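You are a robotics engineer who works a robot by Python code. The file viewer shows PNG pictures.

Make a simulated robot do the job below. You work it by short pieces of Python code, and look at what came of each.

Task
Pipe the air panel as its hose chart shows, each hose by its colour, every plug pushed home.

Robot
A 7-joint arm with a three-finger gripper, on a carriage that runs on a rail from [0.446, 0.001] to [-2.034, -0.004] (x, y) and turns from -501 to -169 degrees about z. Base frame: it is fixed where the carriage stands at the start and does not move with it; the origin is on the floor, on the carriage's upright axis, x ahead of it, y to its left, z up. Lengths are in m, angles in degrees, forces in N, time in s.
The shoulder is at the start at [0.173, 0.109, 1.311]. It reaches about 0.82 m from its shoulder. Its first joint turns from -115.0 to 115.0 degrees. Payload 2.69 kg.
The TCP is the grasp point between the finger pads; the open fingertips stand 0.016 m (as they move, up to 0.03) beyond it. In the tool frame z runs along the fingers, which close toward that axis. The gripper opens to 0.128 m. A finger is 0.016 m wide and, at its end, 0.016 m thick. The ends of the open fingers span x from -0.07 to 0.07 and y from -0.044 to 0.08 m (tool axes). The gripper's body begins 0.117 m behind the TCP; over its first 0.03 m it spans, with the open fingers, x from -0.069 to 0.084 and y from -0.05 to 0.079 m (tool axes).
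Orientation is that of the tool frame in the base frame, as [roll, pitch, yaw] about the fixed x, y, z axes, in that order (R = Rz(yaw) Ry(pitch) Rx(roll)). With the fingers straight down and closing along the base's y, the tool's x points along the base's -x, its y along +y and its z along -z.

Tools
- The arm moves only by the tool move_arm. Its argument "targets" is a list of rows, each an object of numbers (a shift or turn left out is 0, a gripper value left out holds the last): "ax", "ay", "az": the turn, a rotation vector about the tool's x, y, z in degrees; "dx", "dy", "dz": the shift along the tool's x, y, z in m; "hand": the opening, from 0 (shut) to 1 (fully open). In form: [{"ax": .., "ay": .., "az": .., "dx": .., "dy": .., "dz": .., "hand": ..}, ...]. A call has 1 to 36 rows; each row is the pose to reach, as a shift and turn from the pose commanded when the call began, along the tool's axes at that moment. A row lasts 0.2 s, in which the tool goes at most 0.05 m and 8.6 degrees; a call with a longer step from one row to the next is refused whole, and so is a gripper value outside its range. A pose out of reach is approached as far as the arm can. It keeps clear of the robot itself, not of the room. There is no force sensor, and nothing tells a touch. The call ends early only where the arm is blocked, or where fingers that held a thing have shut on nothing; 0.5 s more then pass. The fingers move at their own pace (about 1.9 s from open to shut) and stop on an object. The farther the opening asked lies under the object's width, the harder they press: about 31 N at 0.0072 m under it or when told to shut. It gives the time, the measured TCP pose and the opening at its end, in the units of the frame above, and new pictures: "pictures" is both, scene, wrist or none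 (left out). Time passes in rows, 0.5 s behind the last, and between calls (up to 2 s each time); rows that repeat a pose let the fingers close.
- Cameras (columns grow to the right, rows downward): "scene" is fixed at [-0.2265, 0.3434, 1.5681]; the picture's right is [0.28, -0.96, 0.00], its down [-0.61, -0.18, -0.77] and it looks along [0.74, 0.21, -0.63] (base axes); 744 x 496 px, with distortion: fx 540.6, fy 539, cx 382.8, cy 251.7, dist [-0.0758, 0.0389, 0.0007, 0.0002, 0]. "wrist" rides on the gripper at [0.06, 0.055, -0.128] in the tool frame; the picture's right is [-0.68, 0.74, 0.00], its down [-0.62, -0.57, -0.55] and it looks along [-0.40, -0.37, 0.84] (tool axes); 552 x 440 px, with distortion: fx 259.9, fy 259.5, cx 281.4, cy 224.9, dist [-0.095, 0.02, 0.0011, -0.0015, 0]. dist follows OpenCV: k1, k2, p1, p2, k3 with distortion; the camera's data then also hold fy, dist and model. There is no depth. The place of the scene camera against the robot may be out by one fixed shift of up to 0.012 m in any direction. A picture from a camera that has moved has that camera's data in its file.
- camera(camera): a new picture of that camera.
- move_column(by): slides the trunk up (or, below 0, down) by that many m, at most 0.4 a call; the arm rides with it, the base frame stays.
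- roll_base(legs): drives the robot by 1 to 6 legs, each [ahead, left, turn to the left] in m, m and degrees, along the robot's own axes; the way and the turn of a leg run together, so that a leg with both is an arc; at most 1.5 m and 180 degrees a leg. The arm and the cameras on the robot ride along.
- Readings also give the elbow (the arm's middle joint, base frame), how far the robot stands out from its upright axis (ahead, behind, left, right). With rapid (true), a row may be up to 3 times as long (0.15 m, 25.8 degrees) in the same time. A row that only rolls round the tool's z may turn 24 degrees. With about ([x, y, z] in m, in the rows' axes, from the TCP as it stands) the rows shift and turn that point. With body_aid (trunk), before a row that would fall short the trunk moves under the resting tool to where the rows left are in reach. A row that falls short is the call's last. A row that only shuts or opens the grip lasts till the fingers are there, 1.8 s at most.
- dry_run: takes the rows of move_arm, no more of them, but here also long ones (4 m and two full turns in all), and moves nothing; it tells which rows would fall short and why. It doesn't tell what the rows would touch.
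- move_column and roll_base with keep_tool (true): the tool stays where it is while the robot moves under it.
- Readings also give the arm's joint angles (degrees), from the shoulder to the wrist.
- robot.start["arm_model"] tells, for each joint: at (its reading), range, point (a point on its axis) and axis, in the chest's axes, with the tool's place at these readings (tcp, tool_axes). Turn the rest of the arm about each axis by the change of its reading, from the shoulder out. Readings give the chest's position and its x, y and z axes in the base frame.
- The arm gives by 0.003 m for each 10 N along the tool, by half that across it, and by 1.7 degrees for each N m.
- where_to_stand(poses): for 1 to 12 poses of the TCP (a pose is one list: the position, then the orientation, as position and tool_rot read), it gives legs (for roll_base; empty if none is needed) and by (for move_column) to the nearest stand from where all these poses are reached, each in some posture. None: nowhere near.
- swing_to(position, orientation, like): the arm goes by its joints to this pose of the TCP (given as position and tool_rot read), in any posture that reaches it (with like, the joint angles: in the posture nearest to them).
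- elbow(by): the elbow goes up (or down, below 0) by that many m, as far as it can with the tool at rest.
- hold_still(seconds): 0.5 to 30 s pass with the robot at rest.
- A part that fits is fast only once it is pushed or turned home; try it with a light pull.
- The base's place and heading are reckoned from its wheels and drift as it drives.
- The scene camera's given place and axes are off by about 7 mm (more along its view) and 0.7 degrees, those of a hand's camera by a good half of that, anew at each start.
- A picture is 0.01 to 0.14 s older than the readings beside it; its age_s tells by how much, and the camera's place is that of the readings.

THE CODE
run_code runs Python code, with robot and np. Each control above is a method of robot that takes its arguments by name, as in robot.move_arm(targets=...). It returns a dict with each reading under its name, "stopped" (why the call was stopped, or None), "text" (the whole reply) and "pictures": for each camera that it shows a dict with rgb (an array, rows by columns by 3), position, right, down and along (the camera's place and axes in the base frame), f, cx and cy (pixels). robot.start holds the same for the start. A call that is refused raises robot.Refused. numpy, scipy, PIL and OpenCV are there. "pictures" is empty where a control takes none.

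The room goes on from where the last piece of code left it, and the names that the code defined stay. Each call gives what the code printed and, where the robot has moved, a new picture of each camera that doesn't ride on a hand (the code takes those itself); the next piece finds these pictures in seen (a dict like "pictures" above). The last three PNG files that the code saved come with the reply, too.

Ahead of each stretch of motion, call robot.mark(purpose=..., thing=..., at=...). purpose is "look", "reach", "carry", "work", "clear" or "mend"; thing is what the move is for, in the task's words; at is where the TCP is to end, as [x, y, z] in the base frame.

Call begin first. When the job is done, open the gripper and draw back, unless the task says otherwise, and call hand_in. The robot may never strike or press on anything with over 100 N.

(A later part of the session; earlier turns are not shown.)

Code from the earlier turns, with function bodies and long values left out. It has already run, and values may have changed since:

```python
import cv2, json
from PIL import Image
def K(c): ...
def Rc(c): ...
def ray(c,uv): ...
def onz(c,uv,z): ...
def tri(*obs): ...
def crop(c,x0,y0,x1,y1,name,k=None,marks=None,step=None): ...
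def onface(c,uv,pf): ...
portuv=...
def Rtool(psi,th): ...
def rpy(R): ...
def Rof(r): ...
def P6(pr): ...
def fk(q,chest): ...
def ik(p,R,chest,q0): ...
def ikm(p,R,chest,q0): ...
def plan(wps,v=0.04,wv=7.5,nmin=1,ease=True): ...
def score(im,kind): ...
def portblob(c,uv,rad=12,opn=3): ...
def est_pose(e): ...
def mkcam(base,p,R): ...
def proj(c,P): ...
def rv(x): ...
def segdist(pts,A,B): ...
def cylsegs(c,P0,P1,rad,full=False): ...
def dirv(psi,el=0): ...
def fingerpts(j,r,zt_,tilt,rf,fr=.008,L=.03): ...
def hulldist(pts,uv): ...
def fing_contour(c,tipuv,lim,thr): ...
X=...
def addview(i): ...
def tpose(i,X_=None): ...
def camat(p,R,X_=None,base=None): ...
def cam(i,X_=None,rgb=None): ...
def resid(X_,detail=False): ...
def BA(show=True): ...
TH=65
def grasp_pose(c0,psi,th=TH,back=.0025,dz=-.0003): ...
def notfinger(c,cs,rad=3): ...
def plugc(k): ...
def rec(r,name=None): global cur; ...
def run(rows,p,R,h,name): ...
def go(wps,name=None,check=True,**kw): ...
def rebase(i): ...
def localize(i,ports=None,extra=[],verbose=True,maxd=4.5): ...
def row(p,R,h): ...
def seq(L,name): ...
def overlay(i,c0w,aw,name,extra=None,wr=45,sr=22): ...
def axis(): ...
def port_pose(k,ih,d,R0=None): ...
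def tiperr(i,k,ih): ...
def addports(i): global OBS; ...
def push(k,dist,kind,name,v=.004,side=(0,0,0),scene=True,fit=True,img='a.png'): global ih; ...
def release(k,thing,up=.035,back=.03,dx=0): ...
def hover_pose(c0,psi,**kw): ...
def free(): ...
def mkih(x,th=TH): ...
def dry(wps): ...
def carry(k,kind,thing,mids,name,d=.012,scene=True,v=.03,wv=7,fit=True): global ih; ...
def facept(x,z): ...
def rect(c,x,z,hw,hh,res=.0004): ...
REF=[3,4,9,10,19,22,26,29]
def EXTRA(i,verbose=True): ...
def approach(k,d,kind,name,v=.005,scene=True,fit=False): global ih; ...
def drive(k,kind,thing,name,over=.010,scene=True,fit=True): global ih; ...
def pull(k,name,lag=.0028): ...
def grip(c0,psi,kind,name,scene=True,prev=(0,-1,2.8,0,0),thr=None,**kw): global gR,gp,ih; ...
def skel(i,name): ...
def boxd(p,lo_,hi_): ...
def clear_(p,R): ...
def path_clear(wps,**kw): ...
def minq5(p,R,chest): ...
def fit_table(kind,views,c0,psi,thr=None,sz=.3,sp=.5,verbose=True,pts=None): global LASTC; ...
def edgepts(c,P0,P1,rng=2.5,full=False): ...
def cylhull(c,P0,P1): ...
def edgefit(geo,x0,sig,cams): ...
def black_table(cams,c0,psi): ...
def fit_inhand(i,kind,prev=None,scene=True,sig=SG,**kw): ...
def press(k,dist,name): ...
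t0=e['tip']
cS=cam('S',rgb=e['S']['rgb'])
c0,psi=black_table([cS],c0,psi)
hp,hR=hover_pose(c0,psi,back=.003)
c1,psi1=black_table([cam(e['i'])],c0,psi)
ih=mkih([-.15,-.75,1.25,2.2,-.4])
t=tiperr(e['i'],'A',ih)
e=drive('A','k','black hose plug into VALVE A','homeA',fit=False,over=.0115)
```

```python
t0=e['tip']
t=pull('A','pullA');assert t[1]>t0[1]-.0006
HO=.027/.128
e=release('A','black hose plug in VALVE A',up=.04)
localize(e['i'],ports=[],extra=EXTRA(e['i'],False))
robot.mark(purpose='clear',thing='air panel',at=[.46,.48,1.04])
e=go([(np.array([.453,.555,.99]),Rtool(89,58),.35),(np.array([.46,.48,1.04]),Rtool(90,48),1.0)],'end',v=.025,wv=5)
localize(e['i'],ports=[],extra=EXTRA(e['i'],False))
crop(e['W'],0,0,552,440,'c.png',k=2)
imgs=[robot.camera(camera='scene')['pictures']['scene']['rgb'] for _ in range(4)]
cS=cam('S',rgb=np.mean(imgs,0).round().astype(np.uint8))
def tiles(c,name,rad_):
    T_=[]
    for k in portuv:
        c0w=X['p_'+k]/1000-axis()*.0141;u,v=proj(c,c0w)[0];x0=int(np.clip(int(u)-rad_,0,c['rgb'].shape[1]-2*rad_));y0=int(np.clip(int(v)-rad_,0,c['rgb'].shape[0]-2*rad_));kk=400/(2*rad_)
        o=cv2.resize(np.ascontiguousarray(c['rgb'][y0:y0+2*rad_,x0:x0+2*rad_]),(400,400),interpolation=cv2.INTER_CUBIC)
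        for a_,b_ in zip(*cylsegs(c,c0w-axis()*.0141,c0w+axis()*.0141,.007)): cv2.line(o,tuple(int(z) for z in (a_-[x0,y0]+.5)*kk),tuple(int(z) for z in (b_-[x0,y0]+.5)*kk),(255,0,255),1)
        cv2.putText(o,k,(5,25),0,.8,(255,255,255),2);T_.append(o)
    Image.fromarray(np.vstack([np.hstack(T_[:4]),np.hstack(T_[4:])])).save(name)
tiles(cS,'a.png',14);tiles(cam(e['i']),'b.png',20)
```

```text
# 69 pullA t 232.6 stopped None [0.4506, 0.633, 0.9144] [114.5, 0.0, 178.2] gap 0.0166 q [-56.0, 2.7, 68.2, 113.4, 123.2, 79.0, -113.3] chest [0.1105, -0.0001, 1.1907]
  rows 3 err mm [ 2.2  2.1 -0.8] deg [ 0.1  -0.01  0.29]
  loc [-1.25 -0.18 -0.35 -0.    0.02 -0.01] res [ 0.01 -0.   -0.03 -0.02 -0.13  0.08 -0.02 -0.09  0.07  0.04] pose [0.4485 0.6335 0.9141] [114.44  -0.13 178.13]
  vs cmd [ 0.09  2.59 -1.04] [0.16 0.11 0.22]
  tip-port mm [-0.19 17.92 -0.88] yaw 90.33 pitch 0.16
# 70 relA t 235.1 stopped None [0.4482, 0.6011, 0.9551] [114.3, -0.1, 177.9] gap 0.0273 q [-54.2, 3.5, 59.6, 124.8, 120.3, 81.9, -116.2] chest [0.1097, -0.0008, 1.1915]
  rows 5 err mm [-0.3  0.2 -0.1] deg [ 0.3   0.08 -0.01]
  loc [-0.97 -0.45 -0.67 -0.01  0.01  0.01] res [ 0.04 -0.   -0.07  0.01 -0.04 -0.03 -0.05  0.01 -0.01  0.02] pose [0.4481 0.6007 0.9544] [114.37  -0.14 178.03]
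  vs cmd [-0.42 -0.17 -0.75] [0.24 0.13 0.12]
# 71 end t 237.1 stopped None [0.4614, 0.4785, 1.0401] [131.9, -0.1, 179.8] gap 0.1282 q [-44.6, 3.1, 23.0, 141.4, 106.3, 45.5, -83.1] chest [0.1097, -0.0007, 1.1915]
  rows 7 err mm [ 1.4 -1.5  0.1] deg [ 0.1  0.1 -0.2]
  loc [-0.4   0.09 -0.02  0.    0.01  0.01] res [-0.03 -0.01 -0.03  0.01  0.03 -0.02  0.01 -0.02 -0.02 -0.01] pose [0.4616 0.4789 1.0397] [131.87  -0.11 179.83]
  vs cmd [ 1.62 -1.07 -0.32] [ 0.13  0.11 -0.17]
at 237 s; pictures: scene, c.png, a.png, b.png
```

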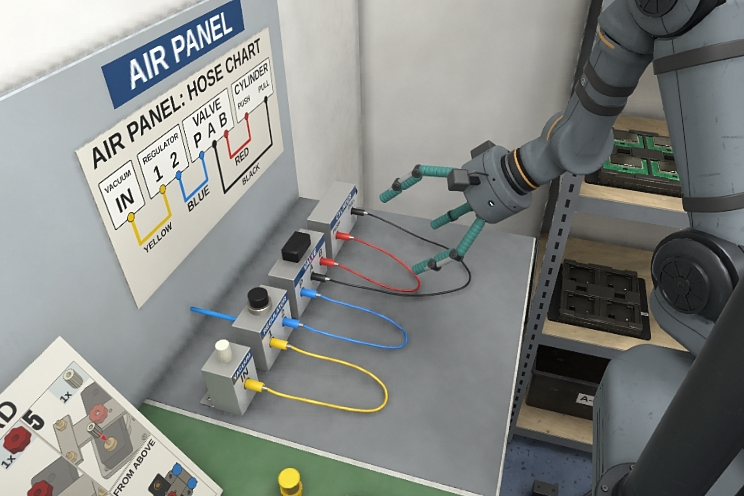

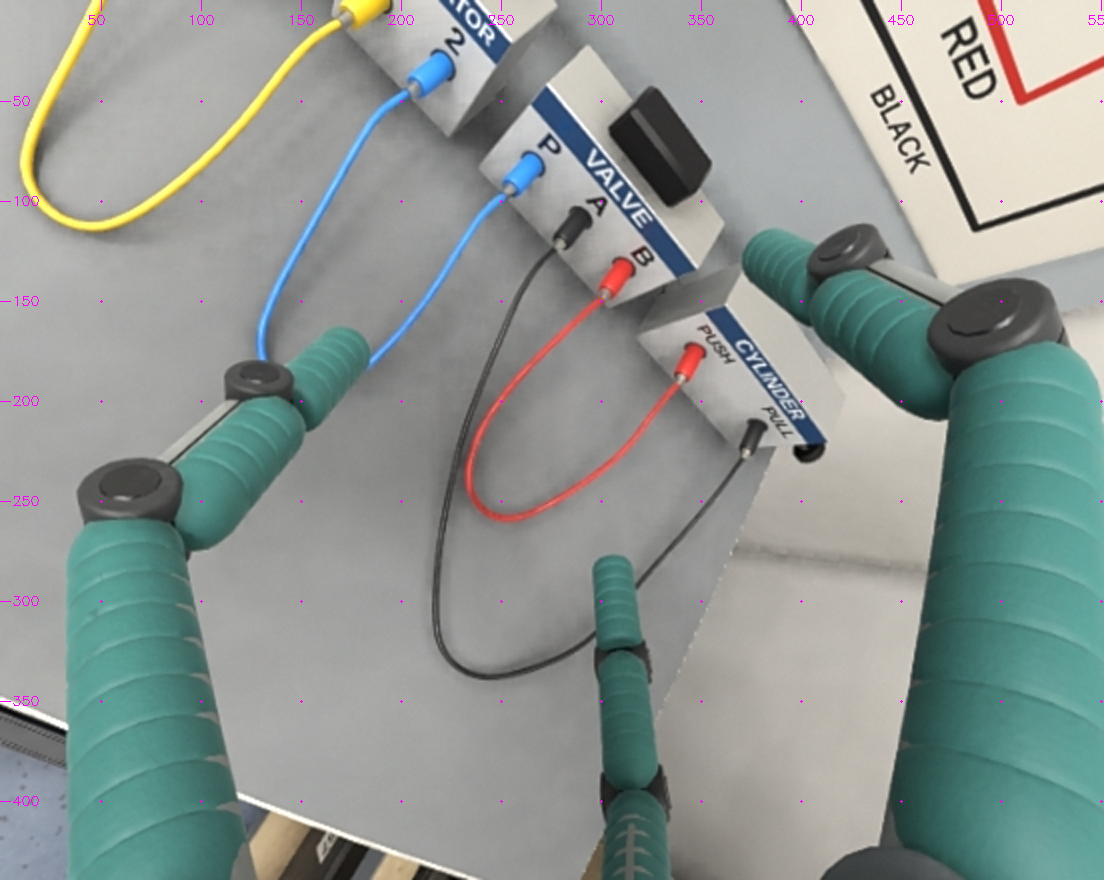

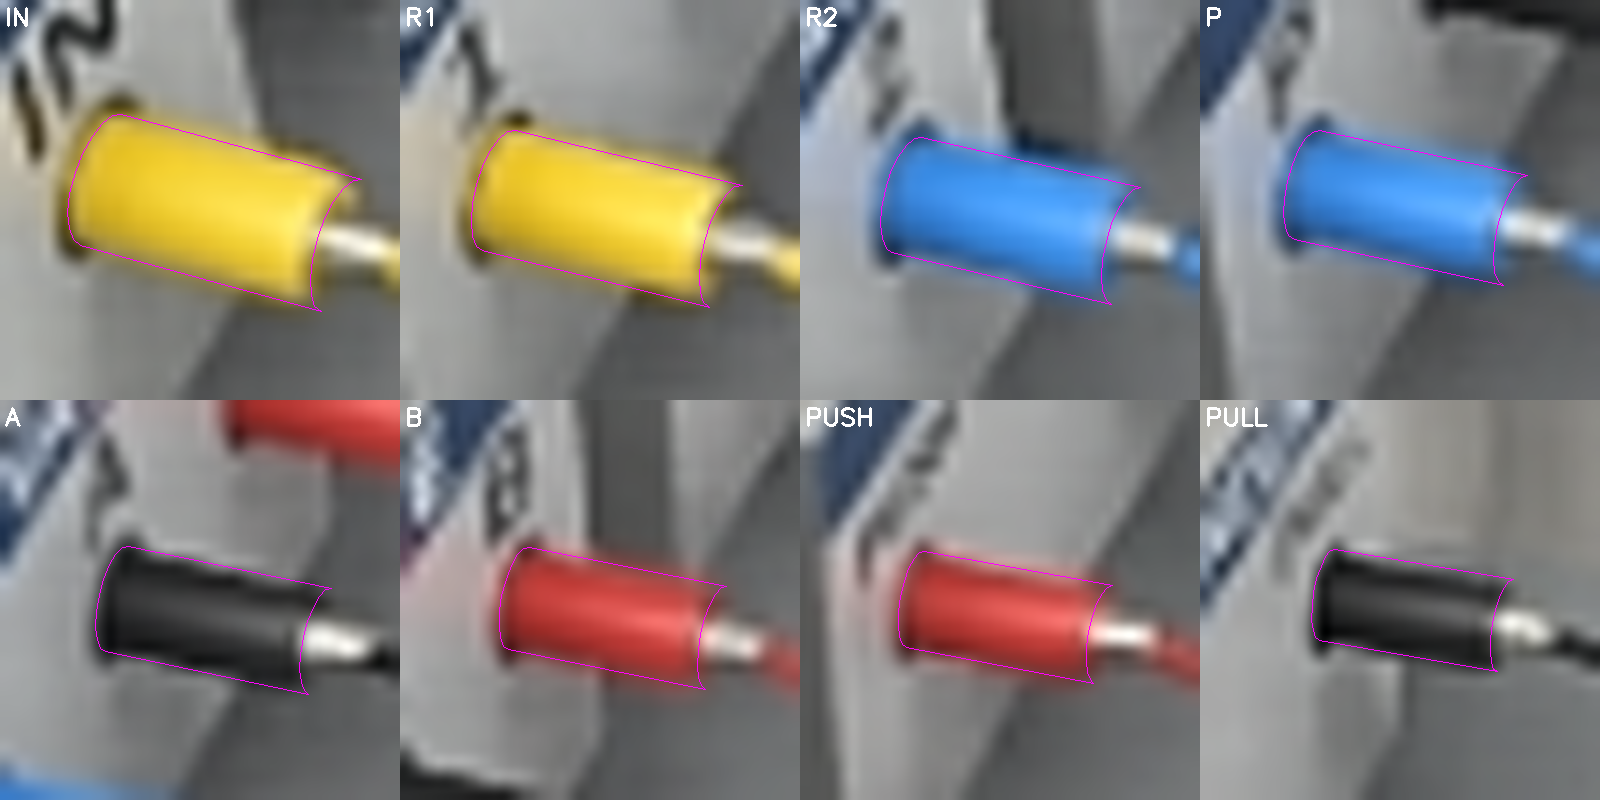

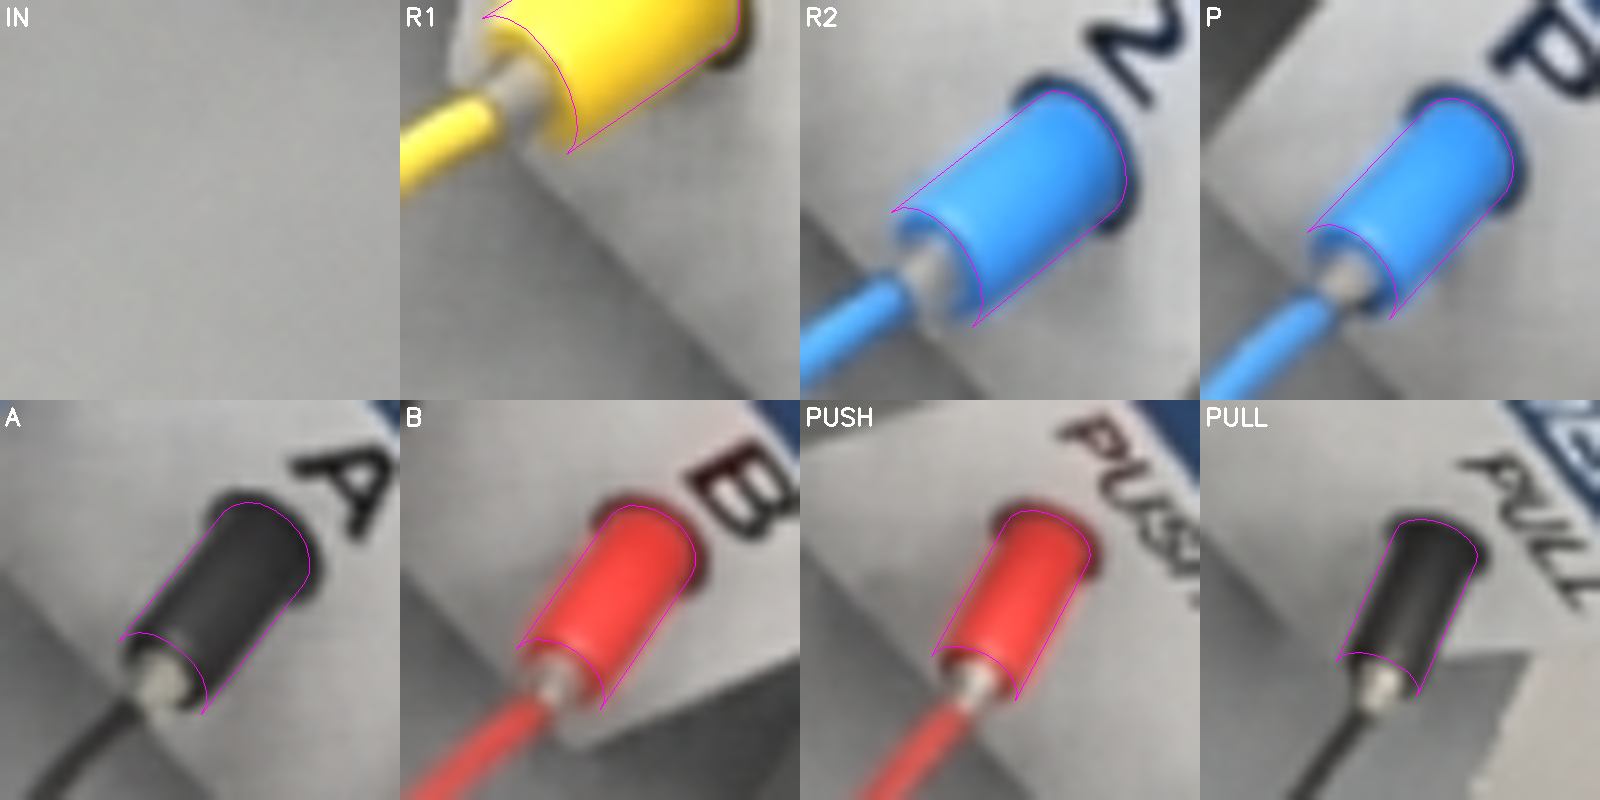

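Request:
hand_in()

```text
Handed in.
```

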